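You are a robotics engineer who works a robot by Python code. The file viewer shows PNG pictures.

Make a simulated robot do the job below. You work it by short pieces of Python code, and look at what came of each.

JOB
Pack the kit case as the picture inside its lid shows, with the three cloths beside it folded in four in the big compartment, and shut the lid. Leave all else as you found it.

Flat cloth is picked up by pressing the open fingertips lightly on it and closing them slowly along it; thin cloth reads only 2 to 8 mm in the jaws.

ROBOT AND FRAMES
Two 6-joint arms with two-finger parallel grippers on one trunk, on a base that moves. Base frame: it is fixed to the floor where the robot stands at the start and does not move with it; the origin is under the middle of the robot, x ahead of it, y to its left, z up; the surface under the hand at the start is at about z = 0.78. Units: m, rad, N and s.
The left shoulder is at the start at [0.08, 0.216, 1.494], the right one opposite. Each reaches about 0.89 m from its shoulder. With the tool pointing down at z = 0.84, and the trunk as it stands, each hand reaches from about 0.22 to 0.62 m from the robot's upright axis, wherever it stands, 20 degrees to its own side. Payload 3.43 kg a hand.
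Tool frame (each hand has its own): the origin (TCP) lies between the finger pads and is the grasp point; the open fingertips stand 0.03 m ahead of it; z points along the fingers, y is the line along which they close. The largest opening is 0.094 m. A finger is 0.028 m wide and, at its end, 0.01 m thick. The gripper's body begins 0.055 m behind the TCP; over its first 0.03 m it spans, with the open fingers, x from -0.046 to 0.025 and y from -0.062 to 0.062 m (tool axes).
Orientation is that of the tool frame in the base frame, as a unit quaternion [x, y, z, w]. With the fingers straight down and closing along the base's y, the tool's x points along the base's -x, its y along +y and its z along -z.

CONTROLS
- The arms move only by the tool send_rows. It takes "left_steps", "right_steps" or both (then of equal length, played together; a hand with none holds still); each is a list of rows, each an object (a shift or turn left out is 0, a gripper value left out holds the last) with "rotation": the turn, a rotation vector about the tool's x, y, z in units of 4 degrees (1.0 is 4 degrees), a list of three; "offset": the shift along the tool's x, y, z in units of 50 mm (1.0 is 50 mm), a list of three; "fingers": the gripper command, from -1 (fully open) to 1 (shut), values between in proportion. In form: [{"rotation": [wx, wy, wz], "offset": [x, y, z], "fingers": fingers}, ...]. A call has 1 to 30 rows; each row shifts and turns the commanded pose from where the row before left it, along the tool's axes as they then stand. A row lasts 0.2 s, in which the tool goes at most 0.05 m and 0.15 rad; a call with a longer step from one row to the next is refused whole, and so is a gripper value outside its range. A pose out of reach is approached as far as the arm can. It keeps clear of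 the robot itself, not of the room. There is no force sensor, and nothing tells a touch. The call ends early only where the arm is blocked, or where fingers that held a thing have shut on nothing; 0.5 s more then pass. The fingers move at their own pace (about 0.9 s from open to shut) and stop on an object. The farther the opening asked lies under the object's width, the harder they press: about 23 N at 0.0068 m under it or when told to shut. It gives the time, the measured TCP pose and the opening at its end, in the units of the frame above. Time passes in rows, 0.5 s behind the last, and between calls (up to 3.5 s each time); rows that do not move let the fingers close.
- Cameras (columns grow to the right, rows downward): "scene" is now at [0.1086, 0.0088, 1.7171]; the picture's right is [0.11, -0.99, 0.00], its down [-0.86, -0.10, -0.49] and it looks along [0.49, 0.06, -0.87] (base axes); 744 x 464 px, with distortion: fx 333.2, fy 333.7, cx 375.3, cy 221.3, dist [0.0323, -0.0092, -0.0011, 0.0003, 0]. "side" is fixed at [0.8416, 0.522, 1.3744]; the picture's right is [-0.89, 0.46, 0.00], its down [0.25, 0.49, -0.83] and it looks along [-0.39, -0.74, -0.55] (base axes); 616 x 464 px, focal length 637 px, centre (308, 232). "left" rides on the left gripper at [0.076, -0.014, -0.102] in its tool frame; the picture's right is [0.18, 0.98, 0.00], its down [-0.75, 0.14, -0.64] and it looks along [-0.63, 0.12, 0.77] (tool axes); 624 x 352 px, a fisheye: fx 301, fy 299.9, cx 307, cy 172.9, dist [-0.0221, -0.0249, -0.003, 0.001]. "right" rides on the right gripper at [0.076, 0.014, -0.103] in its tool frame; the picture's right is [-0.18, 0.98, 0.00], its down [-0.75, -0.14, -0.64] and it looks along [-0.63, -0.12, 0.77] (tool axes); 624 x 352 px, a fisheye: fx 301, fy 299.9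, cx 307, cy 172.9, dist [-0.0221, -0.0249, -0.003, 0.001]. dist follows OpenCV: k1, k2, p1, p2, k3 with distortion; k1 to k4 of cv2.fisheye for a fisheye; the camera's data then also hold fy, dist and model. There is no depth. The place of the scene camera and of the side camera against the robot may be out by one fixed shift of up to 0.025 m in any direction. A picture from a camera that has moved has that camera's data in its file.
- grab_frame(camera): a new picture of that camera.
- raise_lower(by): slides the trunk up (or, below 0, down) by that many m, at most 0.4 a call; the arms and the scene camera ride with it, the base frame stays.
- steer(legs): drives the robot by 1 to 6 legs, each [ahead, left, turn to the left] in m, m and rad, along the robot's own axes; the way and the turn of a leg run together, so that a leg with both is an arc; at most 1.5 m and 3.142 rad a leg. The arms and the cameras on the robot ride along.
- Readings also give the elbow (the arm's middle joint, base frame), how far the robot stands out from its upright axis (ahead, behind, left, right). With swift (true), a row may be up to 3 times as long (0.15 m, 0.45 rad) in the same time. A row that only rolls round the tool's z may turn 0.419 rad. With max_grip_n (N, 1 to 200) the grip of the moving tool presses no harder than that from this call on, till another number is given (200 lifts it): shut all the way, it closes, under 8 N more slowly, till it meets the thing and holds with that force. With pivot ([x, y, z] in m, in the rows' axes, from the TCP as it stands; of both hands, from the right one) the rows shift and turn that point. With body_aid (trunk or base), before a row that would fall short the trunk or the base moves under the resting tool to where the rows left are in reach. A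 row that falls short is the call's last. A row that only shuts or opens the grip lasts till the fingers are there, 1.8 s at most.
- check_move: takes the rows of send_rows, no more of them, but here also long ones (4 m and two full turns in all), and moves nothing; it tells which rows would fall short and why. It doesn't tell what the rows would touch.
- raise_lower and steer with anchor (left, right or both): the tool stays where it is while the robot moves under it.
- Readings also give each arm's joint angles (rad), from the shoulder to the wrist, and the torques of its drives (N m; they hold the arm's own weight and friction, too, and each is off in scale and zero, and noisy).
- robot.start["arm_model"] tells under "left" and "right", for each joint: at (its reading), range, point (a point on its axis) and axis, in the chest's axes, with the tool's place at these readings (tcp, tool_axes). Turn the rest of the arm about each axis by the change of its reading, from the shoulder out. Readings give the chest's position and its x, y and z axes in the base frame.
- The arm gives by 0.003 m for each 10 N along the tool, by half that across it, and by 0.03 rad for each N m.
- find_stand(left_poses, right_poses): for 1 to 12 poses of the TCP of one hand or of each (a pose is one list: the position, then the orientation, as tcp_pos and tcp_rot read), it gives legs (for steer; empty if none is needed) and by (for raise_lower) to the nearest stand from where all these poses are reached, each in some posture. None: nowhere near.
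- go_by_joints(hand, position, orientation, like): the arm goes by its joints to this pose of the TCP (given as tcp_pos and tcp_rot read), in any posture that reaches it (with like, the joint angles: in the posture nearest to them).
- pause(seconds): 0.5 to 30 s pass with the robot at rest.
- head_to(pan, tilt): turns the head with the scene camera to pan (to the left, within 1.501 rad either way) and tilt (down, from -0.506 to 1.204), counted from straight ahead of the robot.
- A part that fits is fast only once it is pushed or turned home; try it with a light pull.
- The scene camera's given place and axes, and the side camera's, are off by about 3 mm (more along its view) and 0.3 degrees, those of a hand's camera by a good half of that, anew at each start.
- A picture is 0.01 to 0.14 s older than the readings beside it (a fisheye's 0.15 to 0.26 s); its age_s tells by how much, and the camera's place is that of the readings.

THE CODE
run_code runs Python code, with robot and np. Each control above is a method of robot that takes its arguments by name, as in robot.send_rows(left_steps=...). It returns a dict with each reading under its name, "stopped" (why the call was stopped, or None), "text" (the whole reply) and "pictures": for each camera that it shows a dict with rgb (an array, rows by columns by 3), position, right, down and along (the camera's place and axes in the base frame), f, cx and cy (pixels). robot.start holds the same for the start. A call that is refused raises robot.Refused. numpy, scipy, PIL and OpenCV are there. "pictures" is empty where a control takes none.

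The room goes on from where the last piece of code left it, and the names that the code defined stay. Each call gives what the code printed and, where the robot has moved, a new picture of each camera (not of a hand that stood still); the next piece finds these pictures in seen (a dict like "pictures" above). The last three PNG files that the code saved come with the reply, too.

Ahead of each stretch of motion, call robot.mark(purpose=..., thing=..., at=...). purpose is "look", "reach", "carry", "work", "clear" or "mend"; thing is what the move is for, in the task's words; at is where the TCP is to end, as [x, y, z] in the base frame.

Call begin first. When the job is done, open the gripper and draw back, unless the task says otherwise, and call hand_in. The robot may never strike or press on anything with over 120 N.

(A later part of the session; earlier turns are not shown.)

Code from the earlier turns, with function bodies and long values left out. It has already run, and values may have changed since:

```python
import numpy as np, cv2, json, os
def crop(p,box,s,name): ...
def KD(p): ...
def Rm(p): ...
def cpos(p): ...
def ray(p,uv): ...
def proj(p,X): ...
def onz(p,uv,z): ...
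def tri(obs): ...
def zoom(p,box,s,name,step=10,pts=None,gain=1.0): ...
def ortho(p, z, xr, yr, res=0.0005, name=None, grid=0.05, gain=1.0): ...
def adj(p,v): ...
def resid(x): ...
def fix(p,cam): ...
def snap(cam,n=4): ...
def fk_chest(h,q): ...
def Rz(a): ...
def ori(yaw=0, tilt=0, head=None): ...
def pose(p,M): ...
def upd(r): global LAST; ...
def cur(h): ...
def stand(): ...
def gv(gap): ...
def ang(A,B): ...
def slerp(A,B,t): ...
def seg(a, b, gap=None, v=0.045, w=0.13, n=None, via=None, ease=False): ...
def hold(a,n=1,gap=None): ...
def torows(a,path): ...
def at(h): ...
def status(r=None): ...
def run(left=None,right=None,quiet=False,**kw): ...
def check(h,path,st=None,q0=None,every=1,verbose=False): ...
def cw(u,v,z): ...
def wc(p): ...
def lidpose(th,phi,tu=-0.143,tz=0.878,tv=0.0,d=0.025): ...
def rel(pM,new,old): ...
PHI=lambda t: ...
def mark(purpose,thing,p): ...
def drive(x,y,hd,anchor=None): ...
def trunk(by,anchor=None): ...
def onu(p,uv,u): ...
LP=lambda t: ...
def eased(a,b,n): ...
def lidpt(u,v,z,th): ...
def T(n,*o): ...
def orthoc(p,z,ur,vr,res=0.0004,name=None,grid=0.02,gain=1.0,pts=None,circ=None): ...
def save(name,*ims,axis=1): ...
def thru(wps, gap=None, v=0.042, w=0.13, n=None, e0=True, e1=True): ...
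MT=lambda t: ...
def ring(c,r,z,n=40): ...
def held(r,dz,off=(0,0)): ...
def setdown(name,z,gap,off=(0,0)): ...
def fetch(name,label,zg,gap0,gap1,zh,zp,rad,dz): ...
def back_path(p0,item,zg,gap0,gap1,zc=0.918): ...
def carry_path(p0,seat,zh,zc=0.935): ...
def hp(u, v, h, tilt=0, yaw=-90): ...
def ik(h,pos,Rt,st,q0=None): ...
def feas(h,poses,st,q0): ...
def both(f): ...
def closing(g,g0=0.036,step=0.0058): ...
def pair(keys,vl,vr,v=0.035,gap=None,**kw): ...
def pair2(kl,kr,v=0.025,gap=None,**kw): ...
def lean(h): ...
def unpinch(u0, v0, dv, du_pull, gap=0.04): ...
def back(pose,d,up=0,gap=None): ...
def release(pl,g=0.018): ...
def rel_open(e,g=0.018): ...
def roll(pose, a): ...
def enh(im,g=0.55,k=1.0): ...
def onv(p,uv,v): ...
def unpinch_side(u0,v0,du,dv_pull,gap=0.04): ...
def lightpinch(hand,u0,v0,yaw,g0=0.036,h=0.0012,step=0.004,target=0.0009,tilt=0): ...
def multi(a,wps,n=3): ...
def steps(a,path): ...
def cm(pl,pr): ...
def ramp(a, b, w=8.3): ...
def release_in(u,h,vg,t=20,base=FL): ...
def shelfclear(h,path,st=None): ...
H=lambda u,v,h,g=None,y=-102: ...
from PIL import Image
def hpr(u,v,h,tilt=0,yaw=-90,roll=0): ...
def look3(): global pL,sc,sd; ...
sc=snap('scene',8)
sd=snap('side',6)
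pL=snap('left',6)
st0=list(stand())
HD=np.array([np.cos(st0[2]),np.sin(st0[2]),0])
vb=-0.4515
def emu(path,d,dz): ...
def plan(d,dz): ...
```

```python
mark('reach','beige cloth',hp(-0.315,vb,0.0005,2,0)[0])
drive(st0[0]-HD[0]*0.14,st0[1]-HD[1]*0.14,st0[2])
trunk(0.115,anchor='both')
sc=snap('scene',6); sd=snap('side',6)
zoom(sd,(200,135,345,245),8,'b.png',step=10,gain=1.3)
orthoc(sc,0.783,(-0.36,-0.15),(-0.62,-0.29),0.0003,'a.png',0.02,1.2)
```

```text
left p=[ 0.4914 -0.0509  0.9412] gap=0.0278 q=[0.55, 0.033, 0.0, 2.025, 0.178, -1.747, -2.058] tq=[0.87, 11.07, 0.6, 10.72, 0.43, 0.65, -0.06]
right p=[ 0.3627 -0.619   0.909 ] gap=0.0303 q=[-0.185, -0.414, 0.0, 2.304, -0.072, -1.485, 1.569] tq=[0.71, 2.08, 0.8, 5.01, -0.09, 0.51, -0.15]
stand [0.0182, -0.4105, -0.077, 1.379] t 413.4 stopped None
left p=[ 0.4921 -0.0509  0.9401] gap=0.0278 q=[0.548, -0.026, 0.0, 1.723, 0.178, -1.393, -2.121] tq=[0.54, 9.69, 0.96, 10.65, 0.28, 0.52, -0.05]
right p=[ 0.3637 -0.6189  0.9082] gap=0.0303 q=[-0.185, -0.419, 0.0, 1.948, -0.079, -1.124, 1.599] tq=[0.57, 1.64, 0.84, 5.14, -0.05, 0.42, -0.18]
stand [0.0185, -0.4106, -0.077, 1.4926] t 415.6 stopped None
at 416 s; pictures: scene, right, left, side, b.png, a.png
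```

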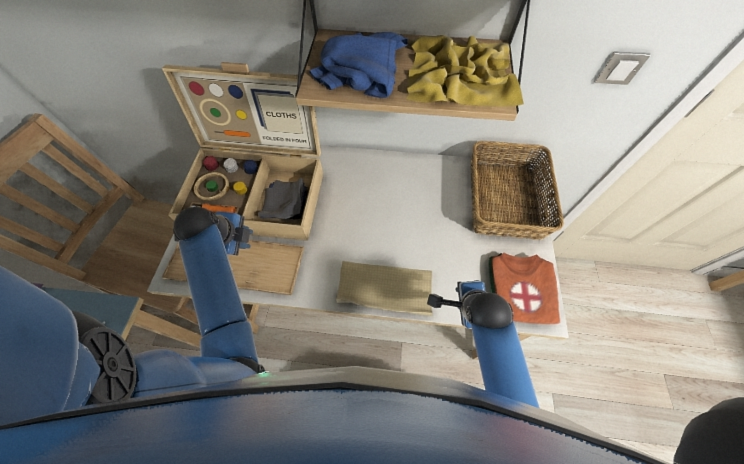

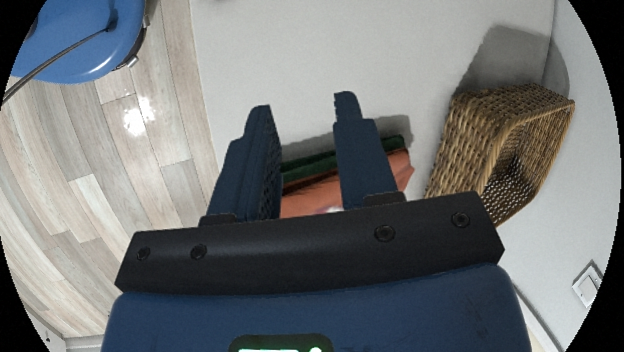

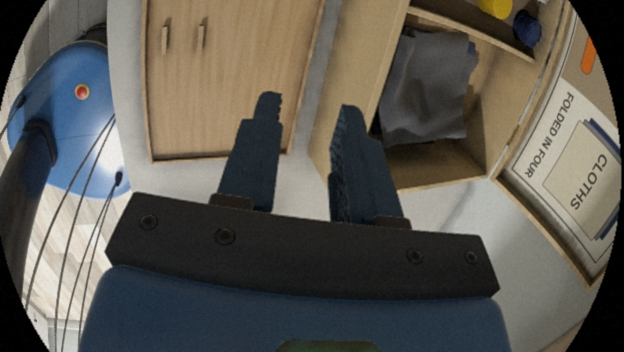

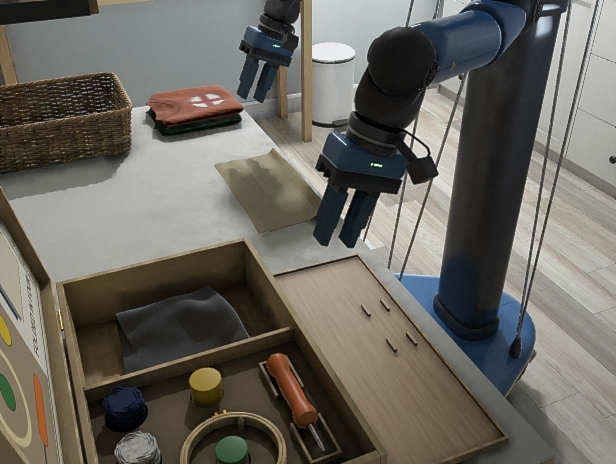

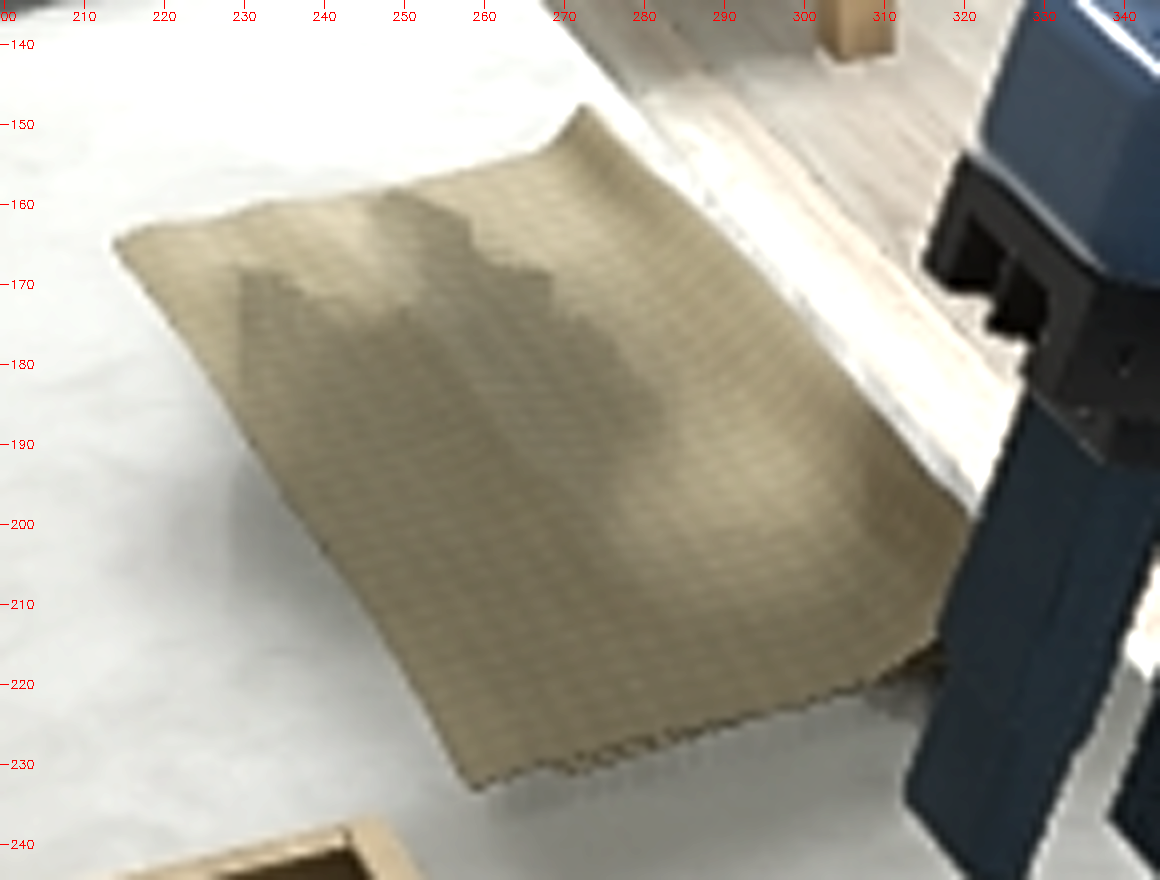

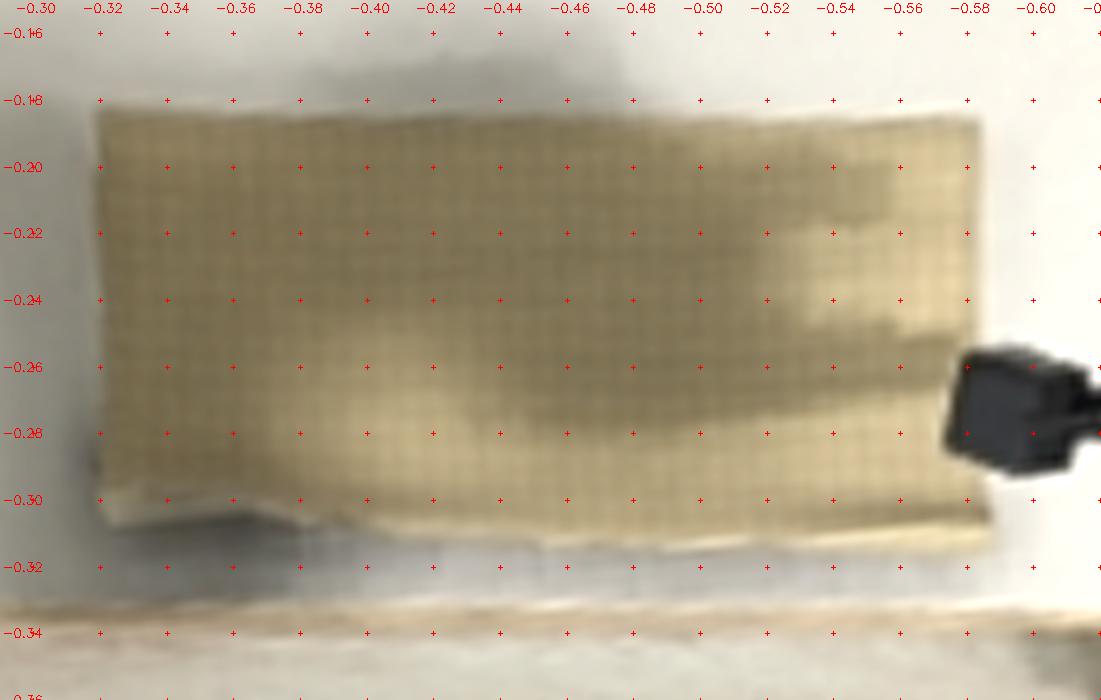

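```python
pr=thru([at('right'),hp(-0.295,-0.545,0.085,12,-38),hp(-0.306,vb,0.045,2,0)],gap=0.062,v=0.04,w=0.13)
pl=thru([at('left'),hp(-0.185,-0.20,0.135,10,-125),hp(-0.165,-0.33,0.125,-3,-160)],gap=0.08,v=0.04,w=0.13)
n=max(len(pl),len(pr))
pr=thru([at('right'),hp(-0.295,-0.545,0.085,12,-38),hp(-0.306,vb,0.045,2,0)],gap=0.062,n=n)
pl=thru([at('left'),hp(-0.185,-0.20,0.135,10,-125),hp(-0.165,-0.33,0.125,-3,-160)],gap=0.08,n=n)
print(n,steps(at('left'),pl),steps(at('right'),pr),shelfclear('left',pl))
assert cm(pl,pr)
run(left=pl,right=pr)
sc=snap('scene',4); sd=snap('side',4); pR=snap('right',4); pL=snap('left',4)
Image.fromarray(enh(pR['rgb'][0:260,60:560],0.75,1.0)).resize((1250,650),Image.BICUBIC).save('a.png')
orthoc(pR,0.795,(-0.36,-0.2),(-0.56,-0.34),0.0002,'b.png',0.01,1.2)
```

```text
13 (np.float64(0.0228), np.float64(0.111)) (np.float64(0.0185), np.float64(0.124)) (np.float64(0.127), 12)
every row is in reach
left p=[ 0.5227 -0.3102  0.9362] gap=0.0803 q=[-0.171, 0.216, 0.0, 1.454, 0.009, -1.721, -2.618] tq=[1.01, 13.79, 0.45, 10.39, 0.29, 0.27, -0.02] err=[-0.0002 -0.0007  0.0012] 0.003
right p=[ 0.3702 -0.4206  0.8558] gap=0.0625 q=[-0.728, 0.019, 0.0, 1.447, -0.026, -1.443, 0.726] tq=[1.12, 8.45, 0.75, 4.66, 0.04, 0.01, -0.16] err=[-0.001   0.0001  0.0008] 0.003
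stand [0.0185, -0.4106, -0.077, 1.4926] t 418.8 stopped None
at 419 s; pictures: scene, right, left, side, a.png, b.png
```

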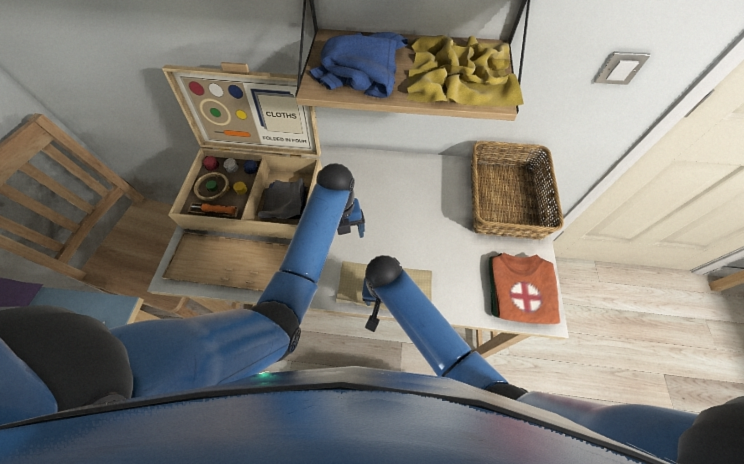

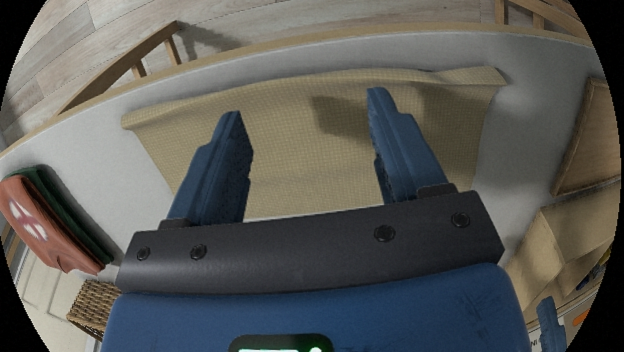

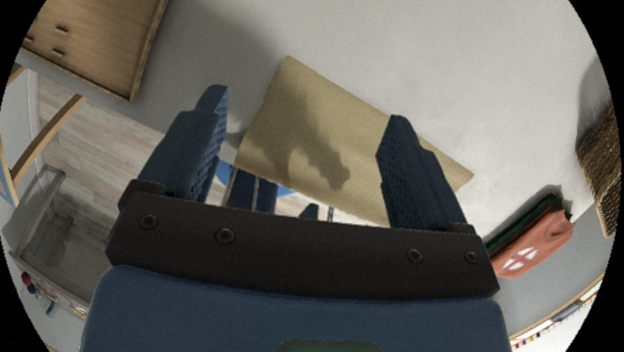

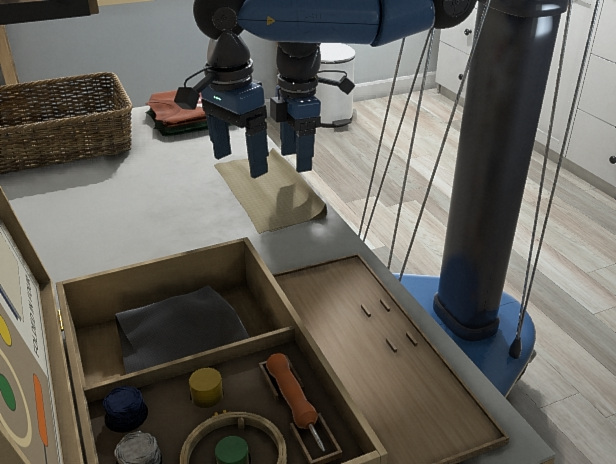

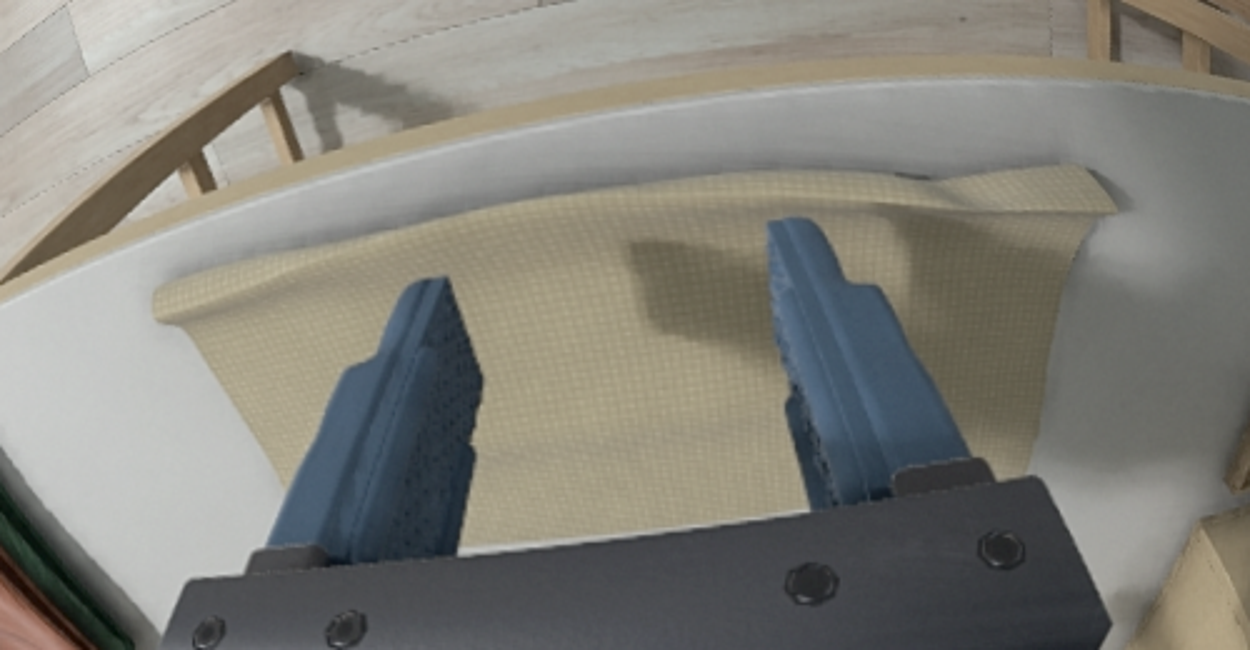

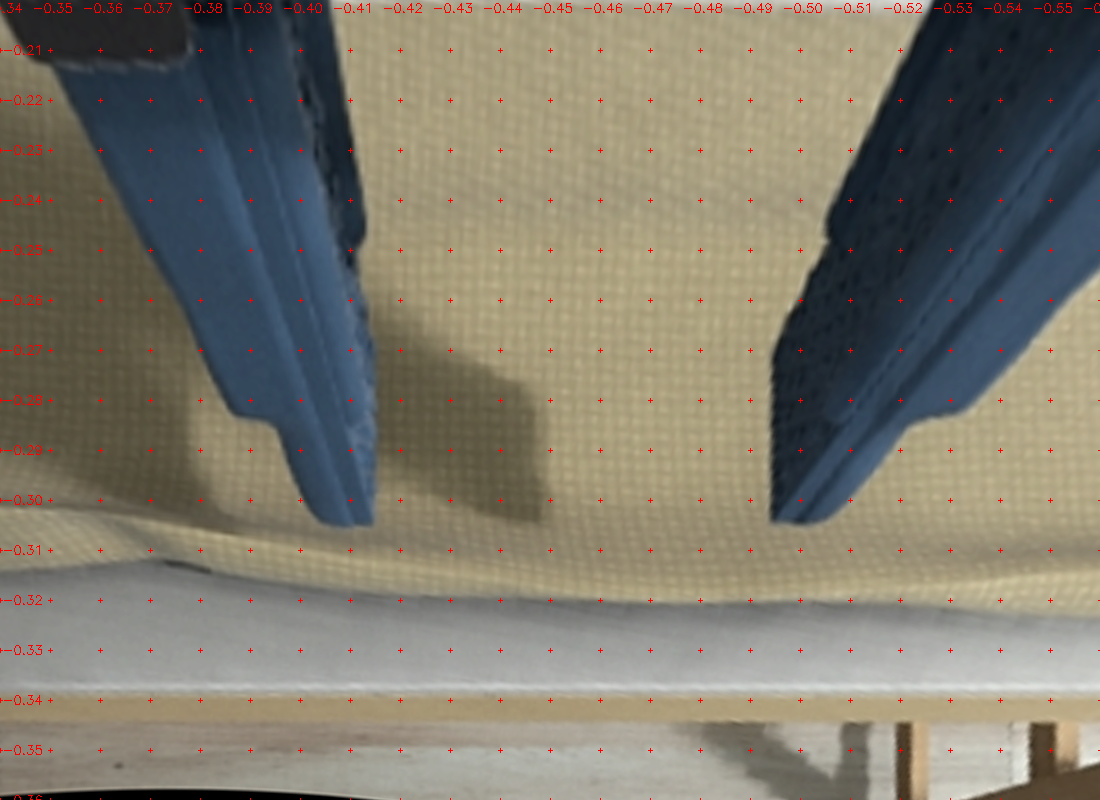

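```python
p=thru([at('right'),hp(-0.305,vb,0.024,2,0),hp(-0.312,vb,0.018,2,0),hp(-0.319,vb,0.011,2,0),hp(-0.3215,vb,0.004,1,0),hp(-0.322,vb,0.0008,1,0)],gap=0.062,v=0.009)
print(len(p))
mark('reach','beige cloth, middle of its folded edge',p[-1][0])
run(right=p)
def lookB():
    global sc,sd,pL,pR
    sc=snap('scene',3); sd=snap('side',4); pR=snap('right',3); pL=snap('left',3)
    Image.fromarray(enh(pR['rgb'][0:260,40:580],0.75,1.0)).resize((1350,650),Image.BICUBIC).save('a.png')
    Image.fromarray(enh(sd['rgb'][110:250,195:355],0.7,1.0)).resize((1120,980),Image.BICUBIC).save('b.png')
    Image.fromarray(enh(pL['rgb'][0:260,110:520],0.7,1.0)).resize((1230,780),Image.BICUBIC).save('c.png')
lookB()
```

```text
7
left p=[ 0.523  -0.31    0.9362] gap=0.0803 q=[-0.171, 0.216, 0.0, 1.454, 0.009, -1.721, -2.618] tq=[0.75, 14.43, 0.73, 9.65, 0.16, 0.19, -0.14] err=[ 0.0001 -0.0005  0.0012] 0.002
right p=[ 0.3559 -0.4198  0.8122] gap=0.0625 q=[-0.745, 0.03, 0.0, 1.292, -0.01, -1.307, 0.745] tq=[0.46, 8.1, 0.76, 3.99, -0.07, 0.08, -0.14] err=[ 0.0001 -0.0002  0.0014] 0.003
stand [0.0185, -0.4106, -0.077, 1.4926] t 420.5 stopped None
at 421 s; pictures: scene, right, side, a.png, b.png, c.png
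```

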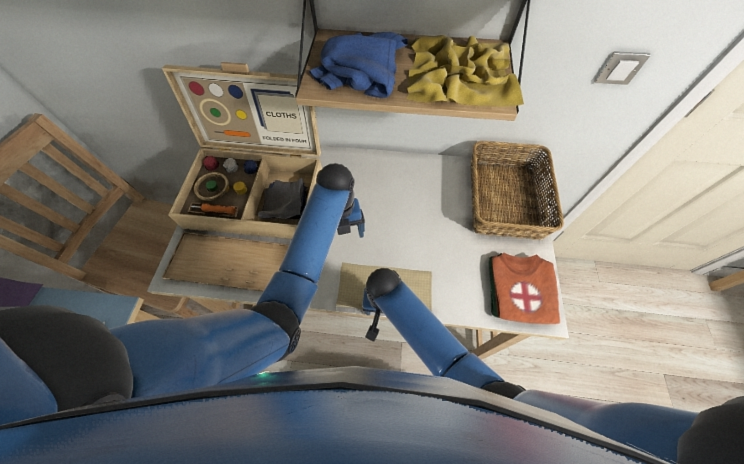

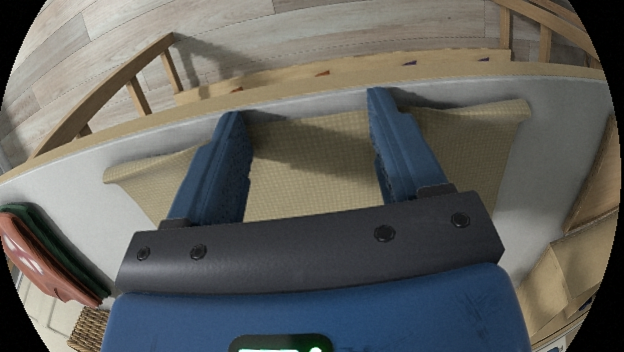

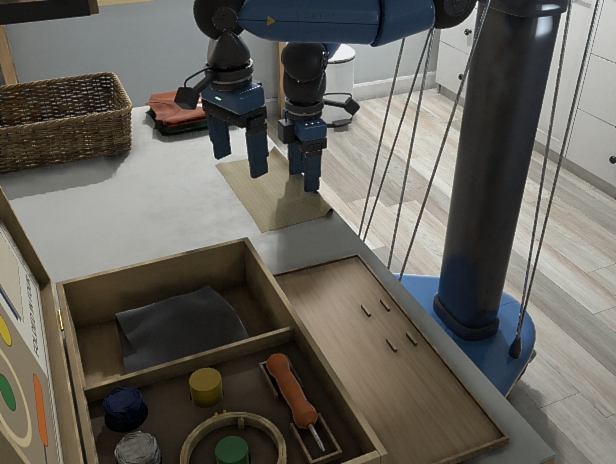

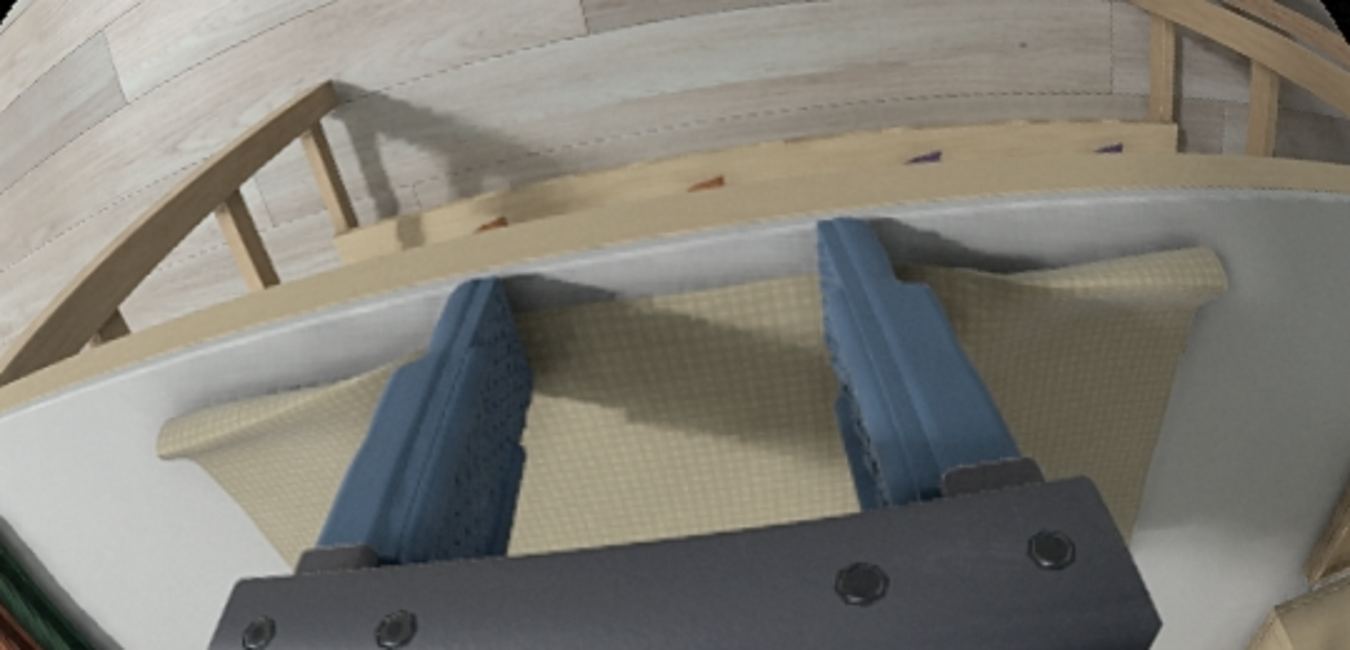

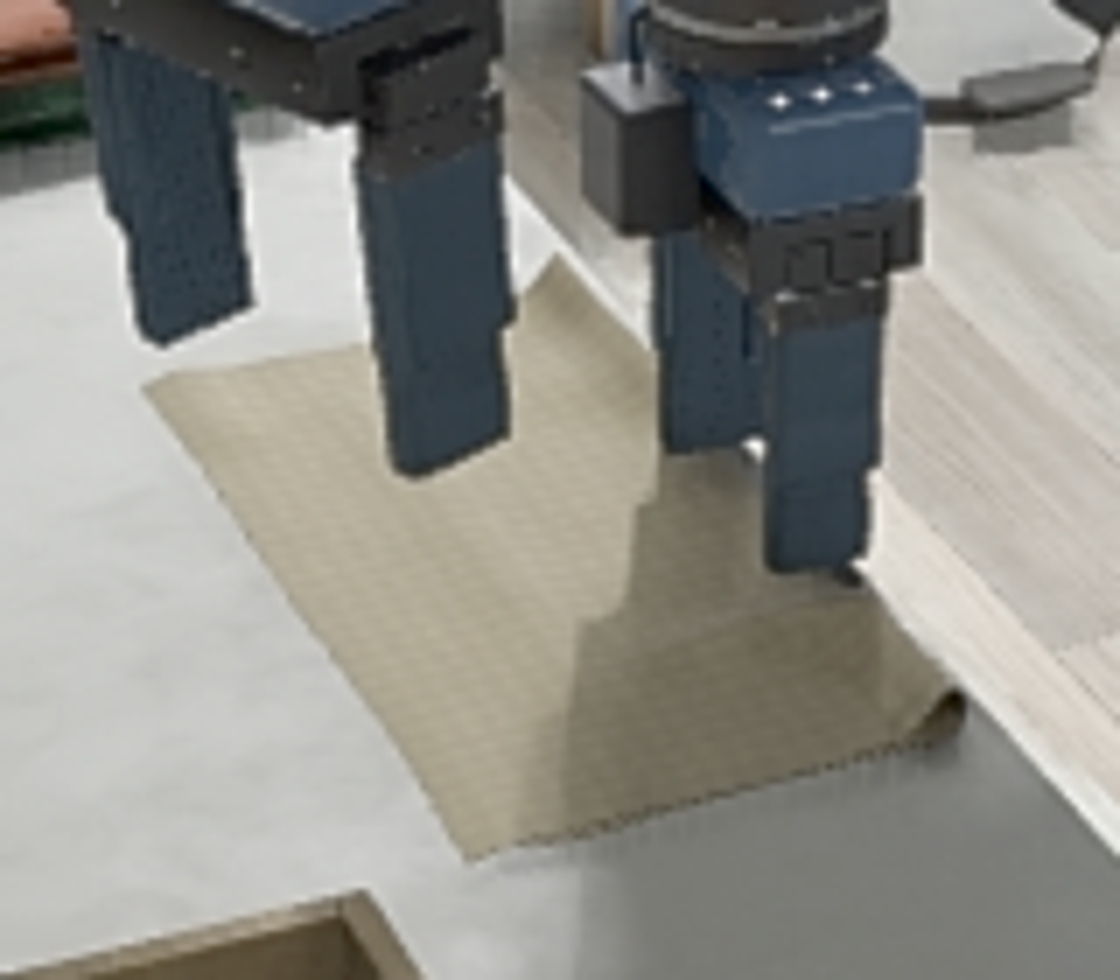

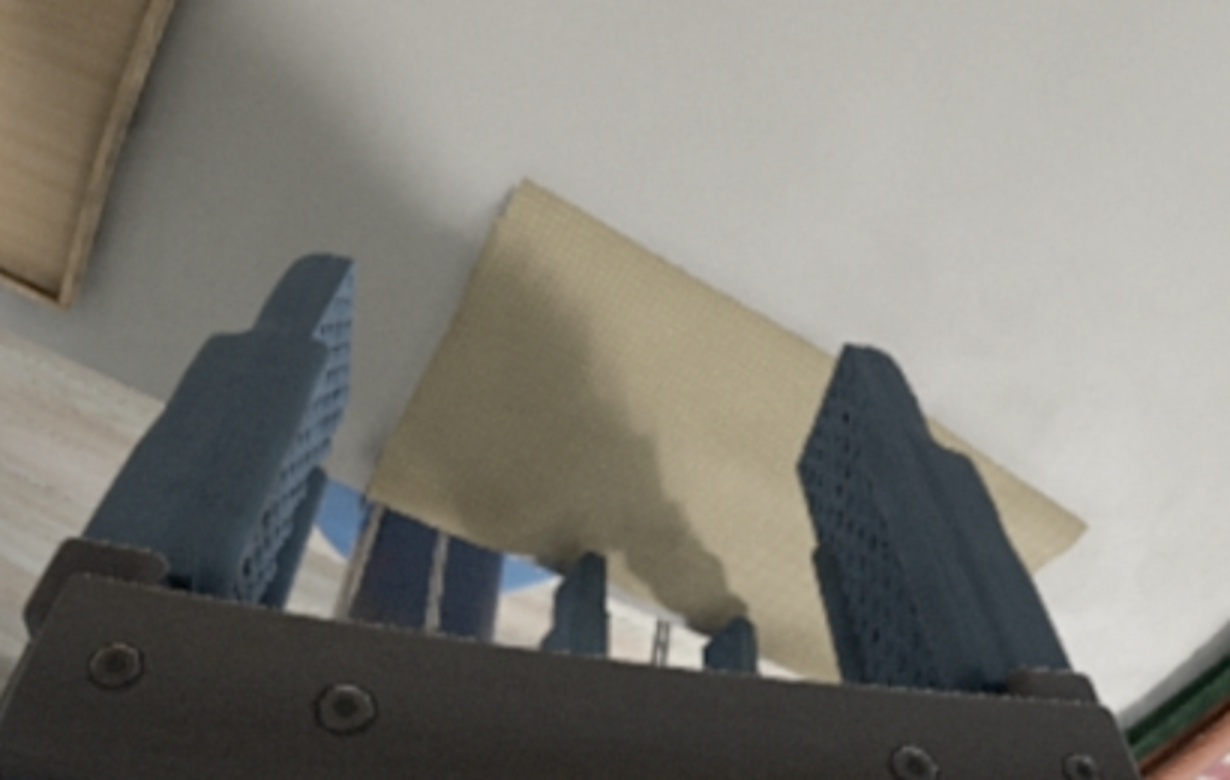

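```python
g=hp(-0.322,vb,0.0,0,0)
p=[(g[0],g[1],0.062)]+closing(g,0.062,0.0058)
print([round(x[2],4) for x in p])
mark('work','beige cloth, gather the middle of its folded edge',g[0])
run(right=p[:6])
lookB()
```

```text
[0.062, np.float64(0.0562), np.float64(0.0504), np.float64(0.0446), np.float64(0.0388), np.float64(0.033), np.float64(0.0272), np.float64(0.0214), np.float64(0.0156), 0.0]
left p=[ 0.5228 -0.31    0.9363] gap=0.0803 q=[-0.171, 0.216, 0.0, 1.454, 0.009, -1.721, -2.618] tq=[0.75, 14.43, 0.76, 10.21, 0.18, 0.16, -0.13] err=[-0.0001 -0.0005  0.0013] 0.002
right p=[ 0.3559 -0.4197  0.812 ] gap=0.0314 q=[-0.742, 0.037, 0.0, 1.283, -0.003, -1.316, 0.74] tq=[0.44, 7.43, 0.89, 3.18, 0.13, -0.02, -0.16] err=[-0.0004 -0.0001  0.002 ] 0.006
stand [0.0186, -0.4106, -0.077, 1.4926] t 423.0 stopped None
at 423 s; pictures: scene, right, side, a.png, b.png, c.png
```

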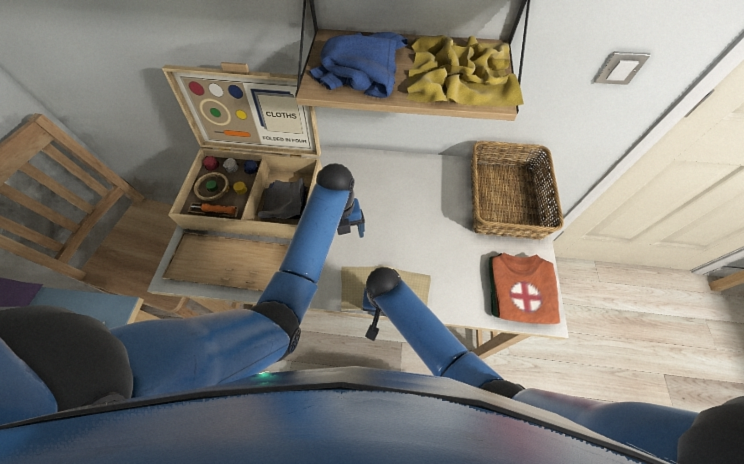

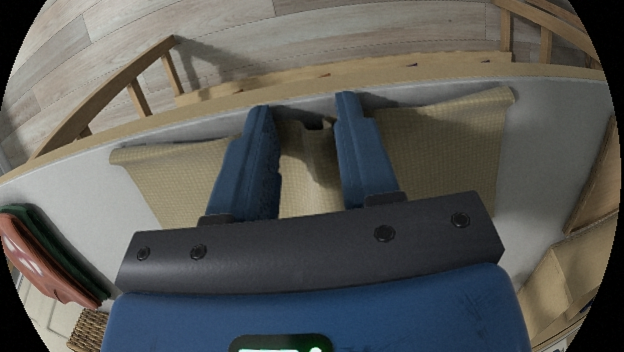

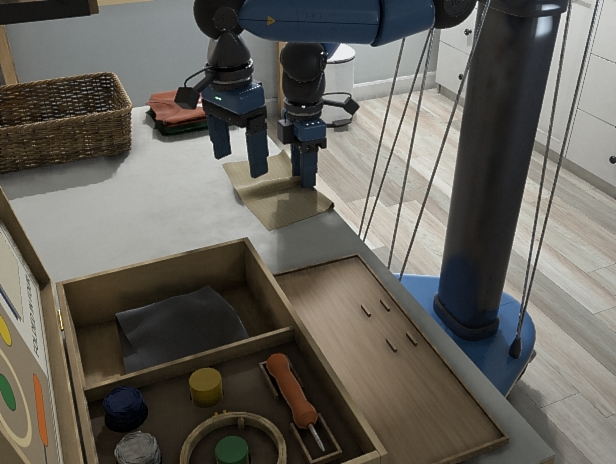

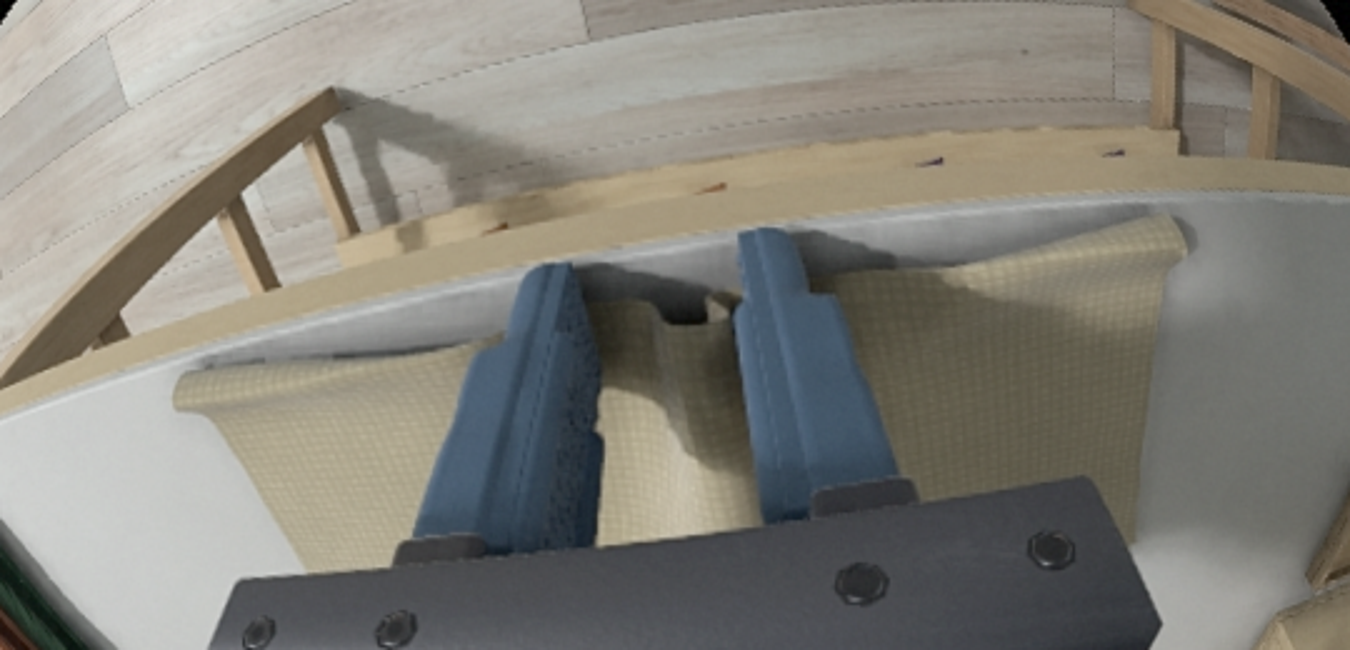

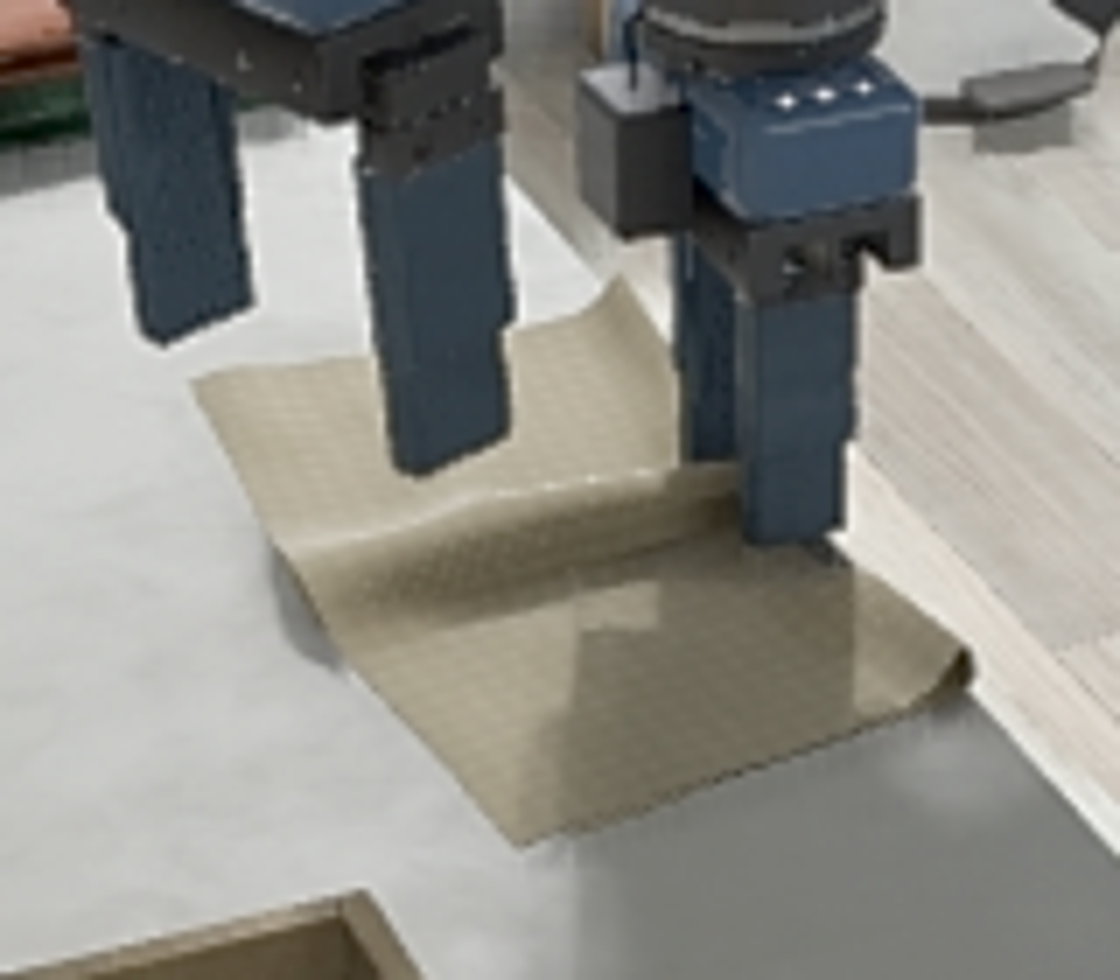

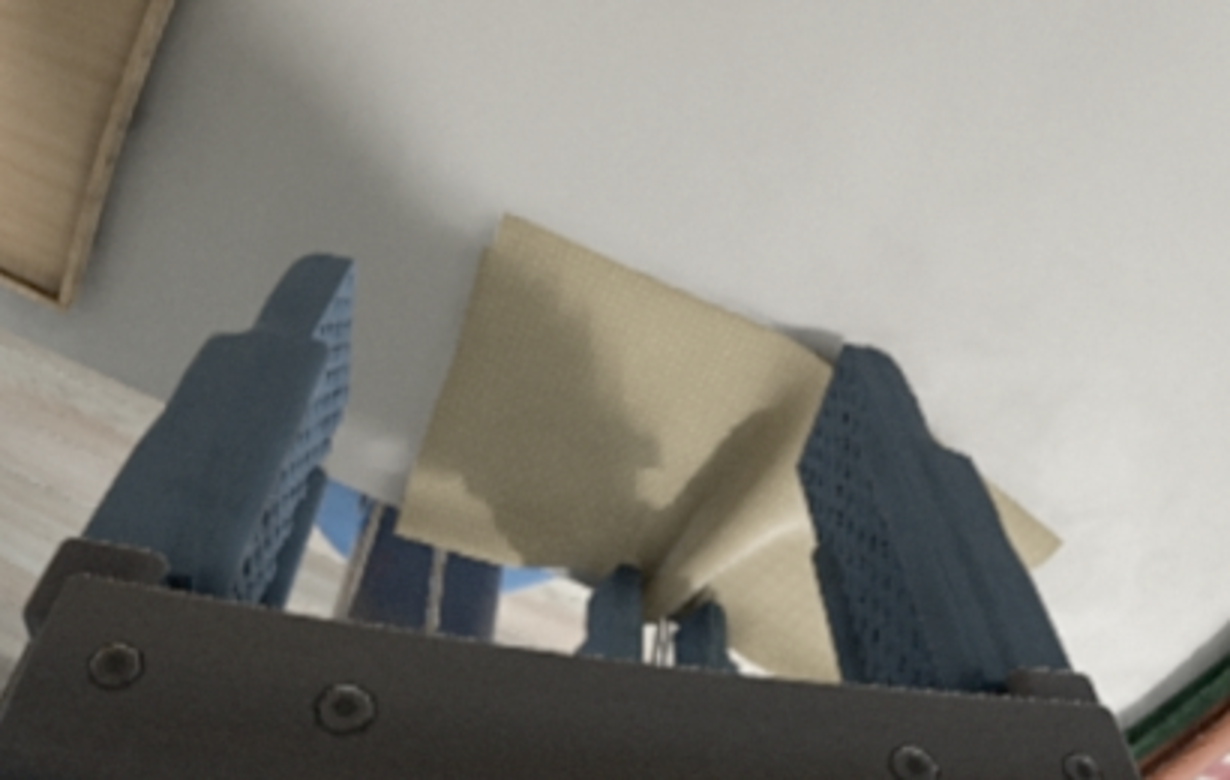

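```python
run(right=p[6:])
lookB()
```

```text
left p=[ 0.5227 -0.31    0.9364] gap=0.0803 q=[-0.171, 0.216, 0.0, 1.454, 0.009, -1.721, -2.618] tq=[0.07, 14.15, 0.66, 10.04, 0.12, 0.22, -0.11] err=[-0.0002 -0.0005  0.0014] 0.002
right p=[ 0.3562 -0.4197  0.8122] gap=0.0059 q=[-0.74, 0.044, 0.0, 1.276, 0.0, -1.325, 0.737] tq=[0.48, 7.99, 0.64, 3.3, 0.1, 0.1, -0.18] err=[-0.0001 -0.0001  0.0022] 0.006
stand [0.0185, -0.4106, -0.077, 1.4926] t 429.6 stopped None
at 430 s; pictures: scene, right, side, a.png, b.png, c.png
```

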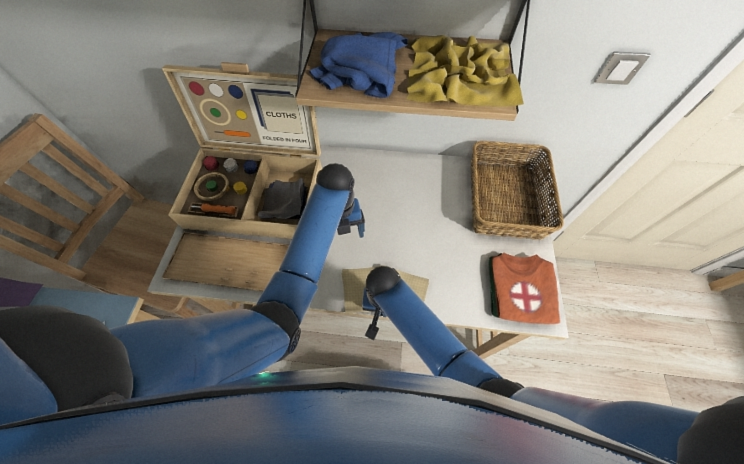

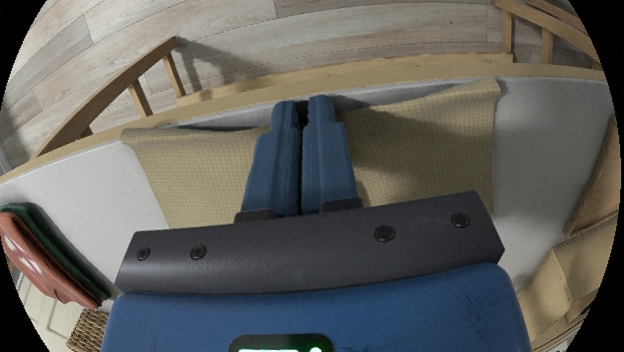

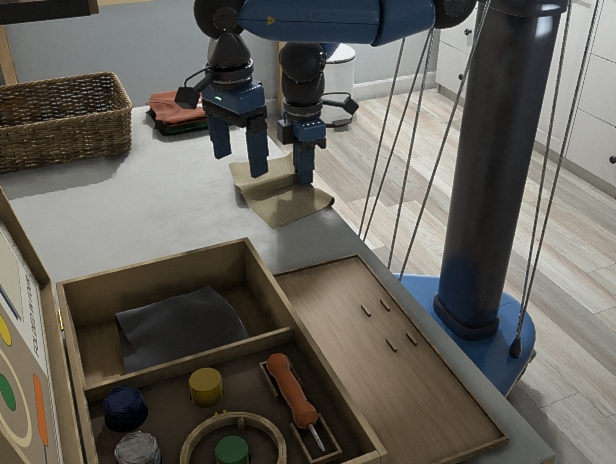

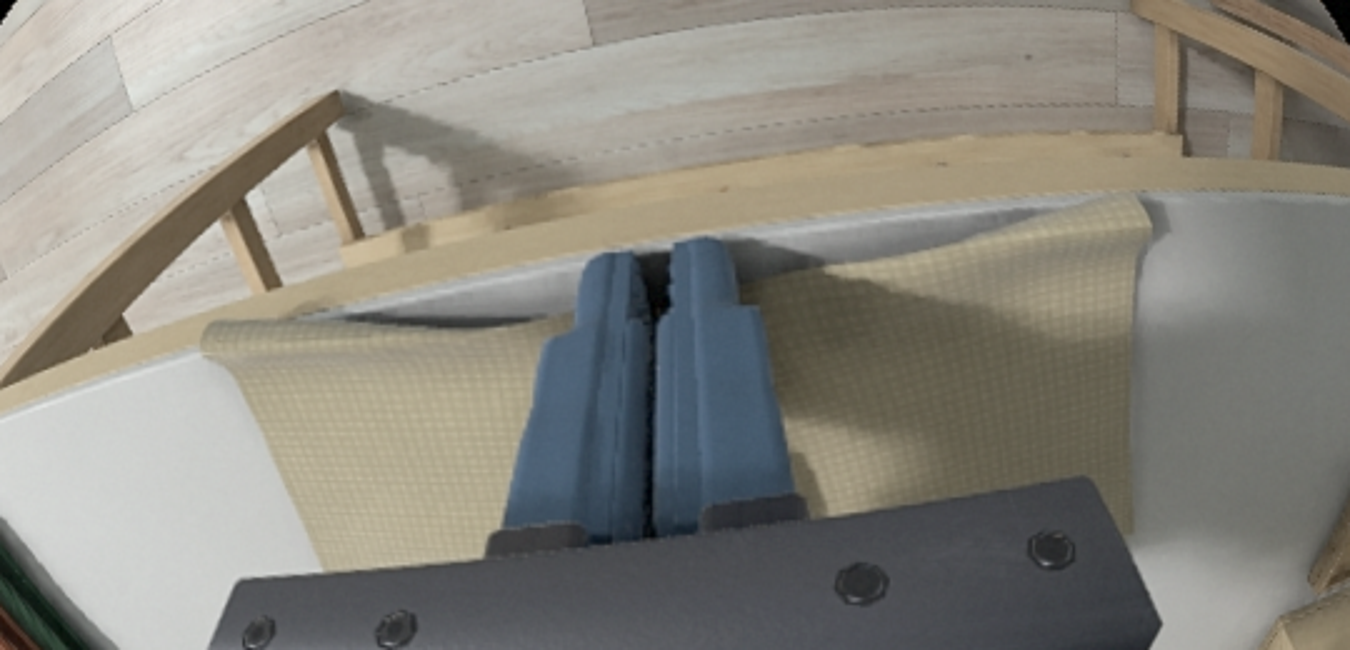

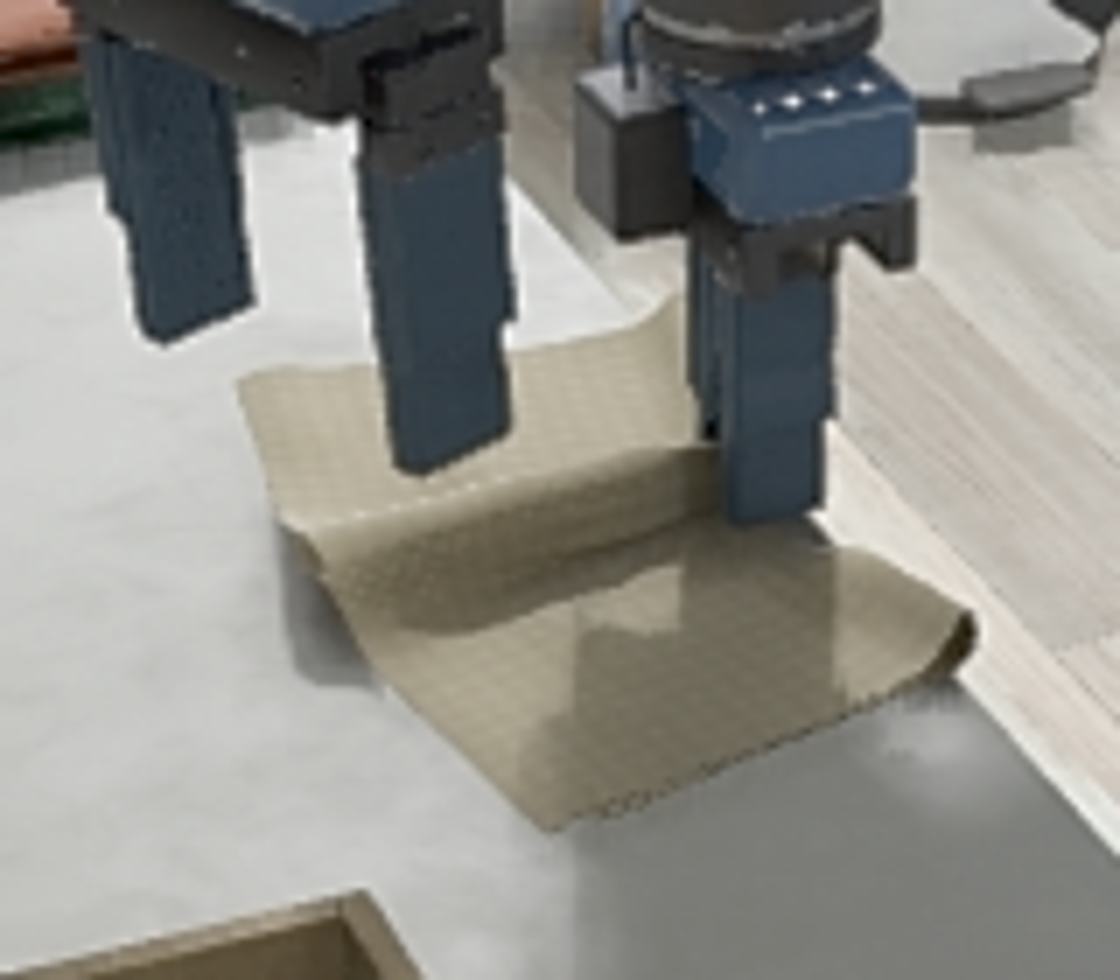

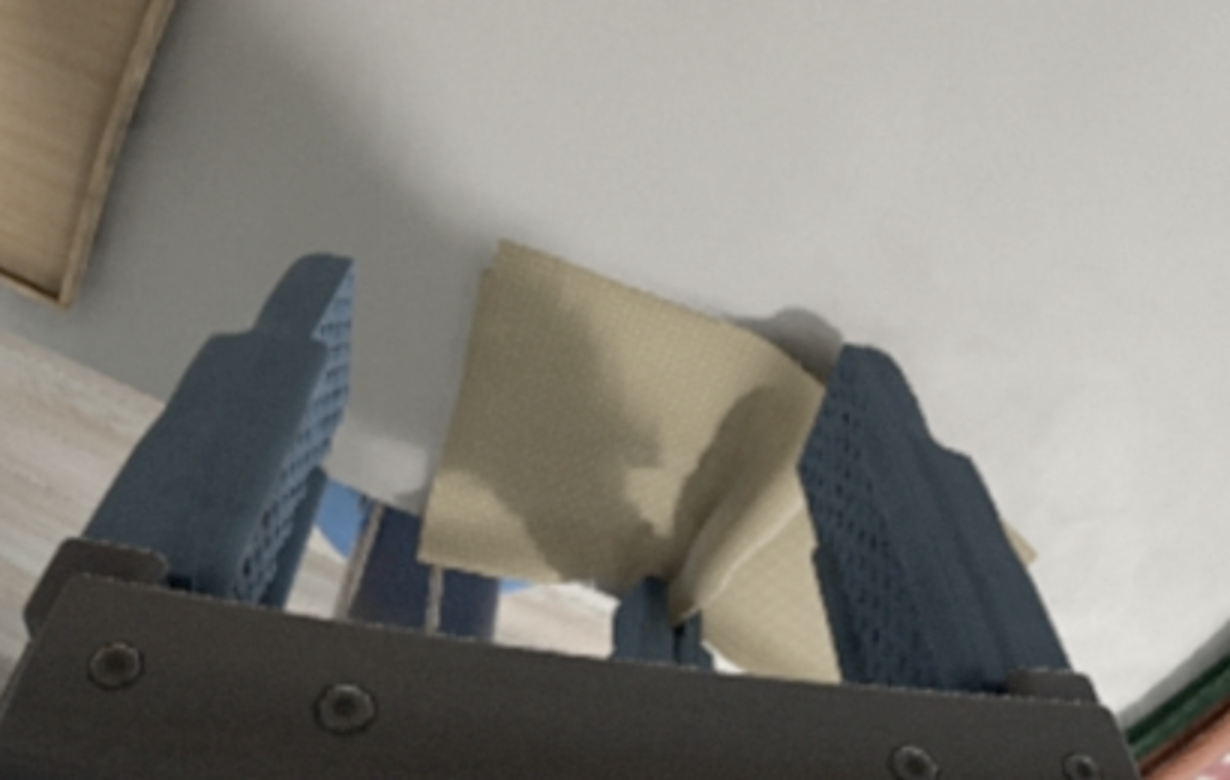

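```python
kr=[(-0.316,vb,0.018,6,0),(-0.303,vb,0.042,17,0),(-0.292,vb,0.058,26,0)]
kl=[(-0.165,-0.39,0.122,-8,-172),(-0.182,-0.44,0.112,-12,-179),(-0.205,vb,0.092,-13,-180)]
pl,pr=pair2(kl,kr,v=0.016)
pl=[(a,b,0.08) for a,b,_ in pl]; pr=[(a,b,0.0) for a,b,_ in pr]
print(len(pl),steps(at('left'),pl),steps(at('right'),pr))
assert cm(pl,pr)
mark('work','beige cloth, second fold',pr[-1][0])
run(left=pl,right=pr)
lookB()
```

```text
11 (np.float64(0.0152), np.float64(0.058)) (np.float64(0.0074), np.float64(0.06))
every row is in reach
left p=[ 0.4798 -0.4286  0.9019] gap=0.0803 q=[-0.428, 0.34, 0.0, 1.152, 0.093, -1.695, -2.702] tq=[1.05, 16.66, 0.79, 9.79, 0.41, 0.05, -0.11] err=[ 0.0001 -0.0003  0.0007] 0.009
right p=[ 0.373  -0.4204  0.8659] gap=0.0059 q=[-0.906, -0.127, 0.0, 1.567, -0.382, -1.176, 1.005] tq=[0.67, 6.17, 0.88, 4.61, -0.44, 0.33, -0.16] err=[-0.0001  0.0004  0.0009] 0.003
stand [0.0185, -0.4106, -0.077, 1.4926] t 432.3 stopped None
at 432 s; pictures: scene, right, left, side, a.png, b.png, c.png
```

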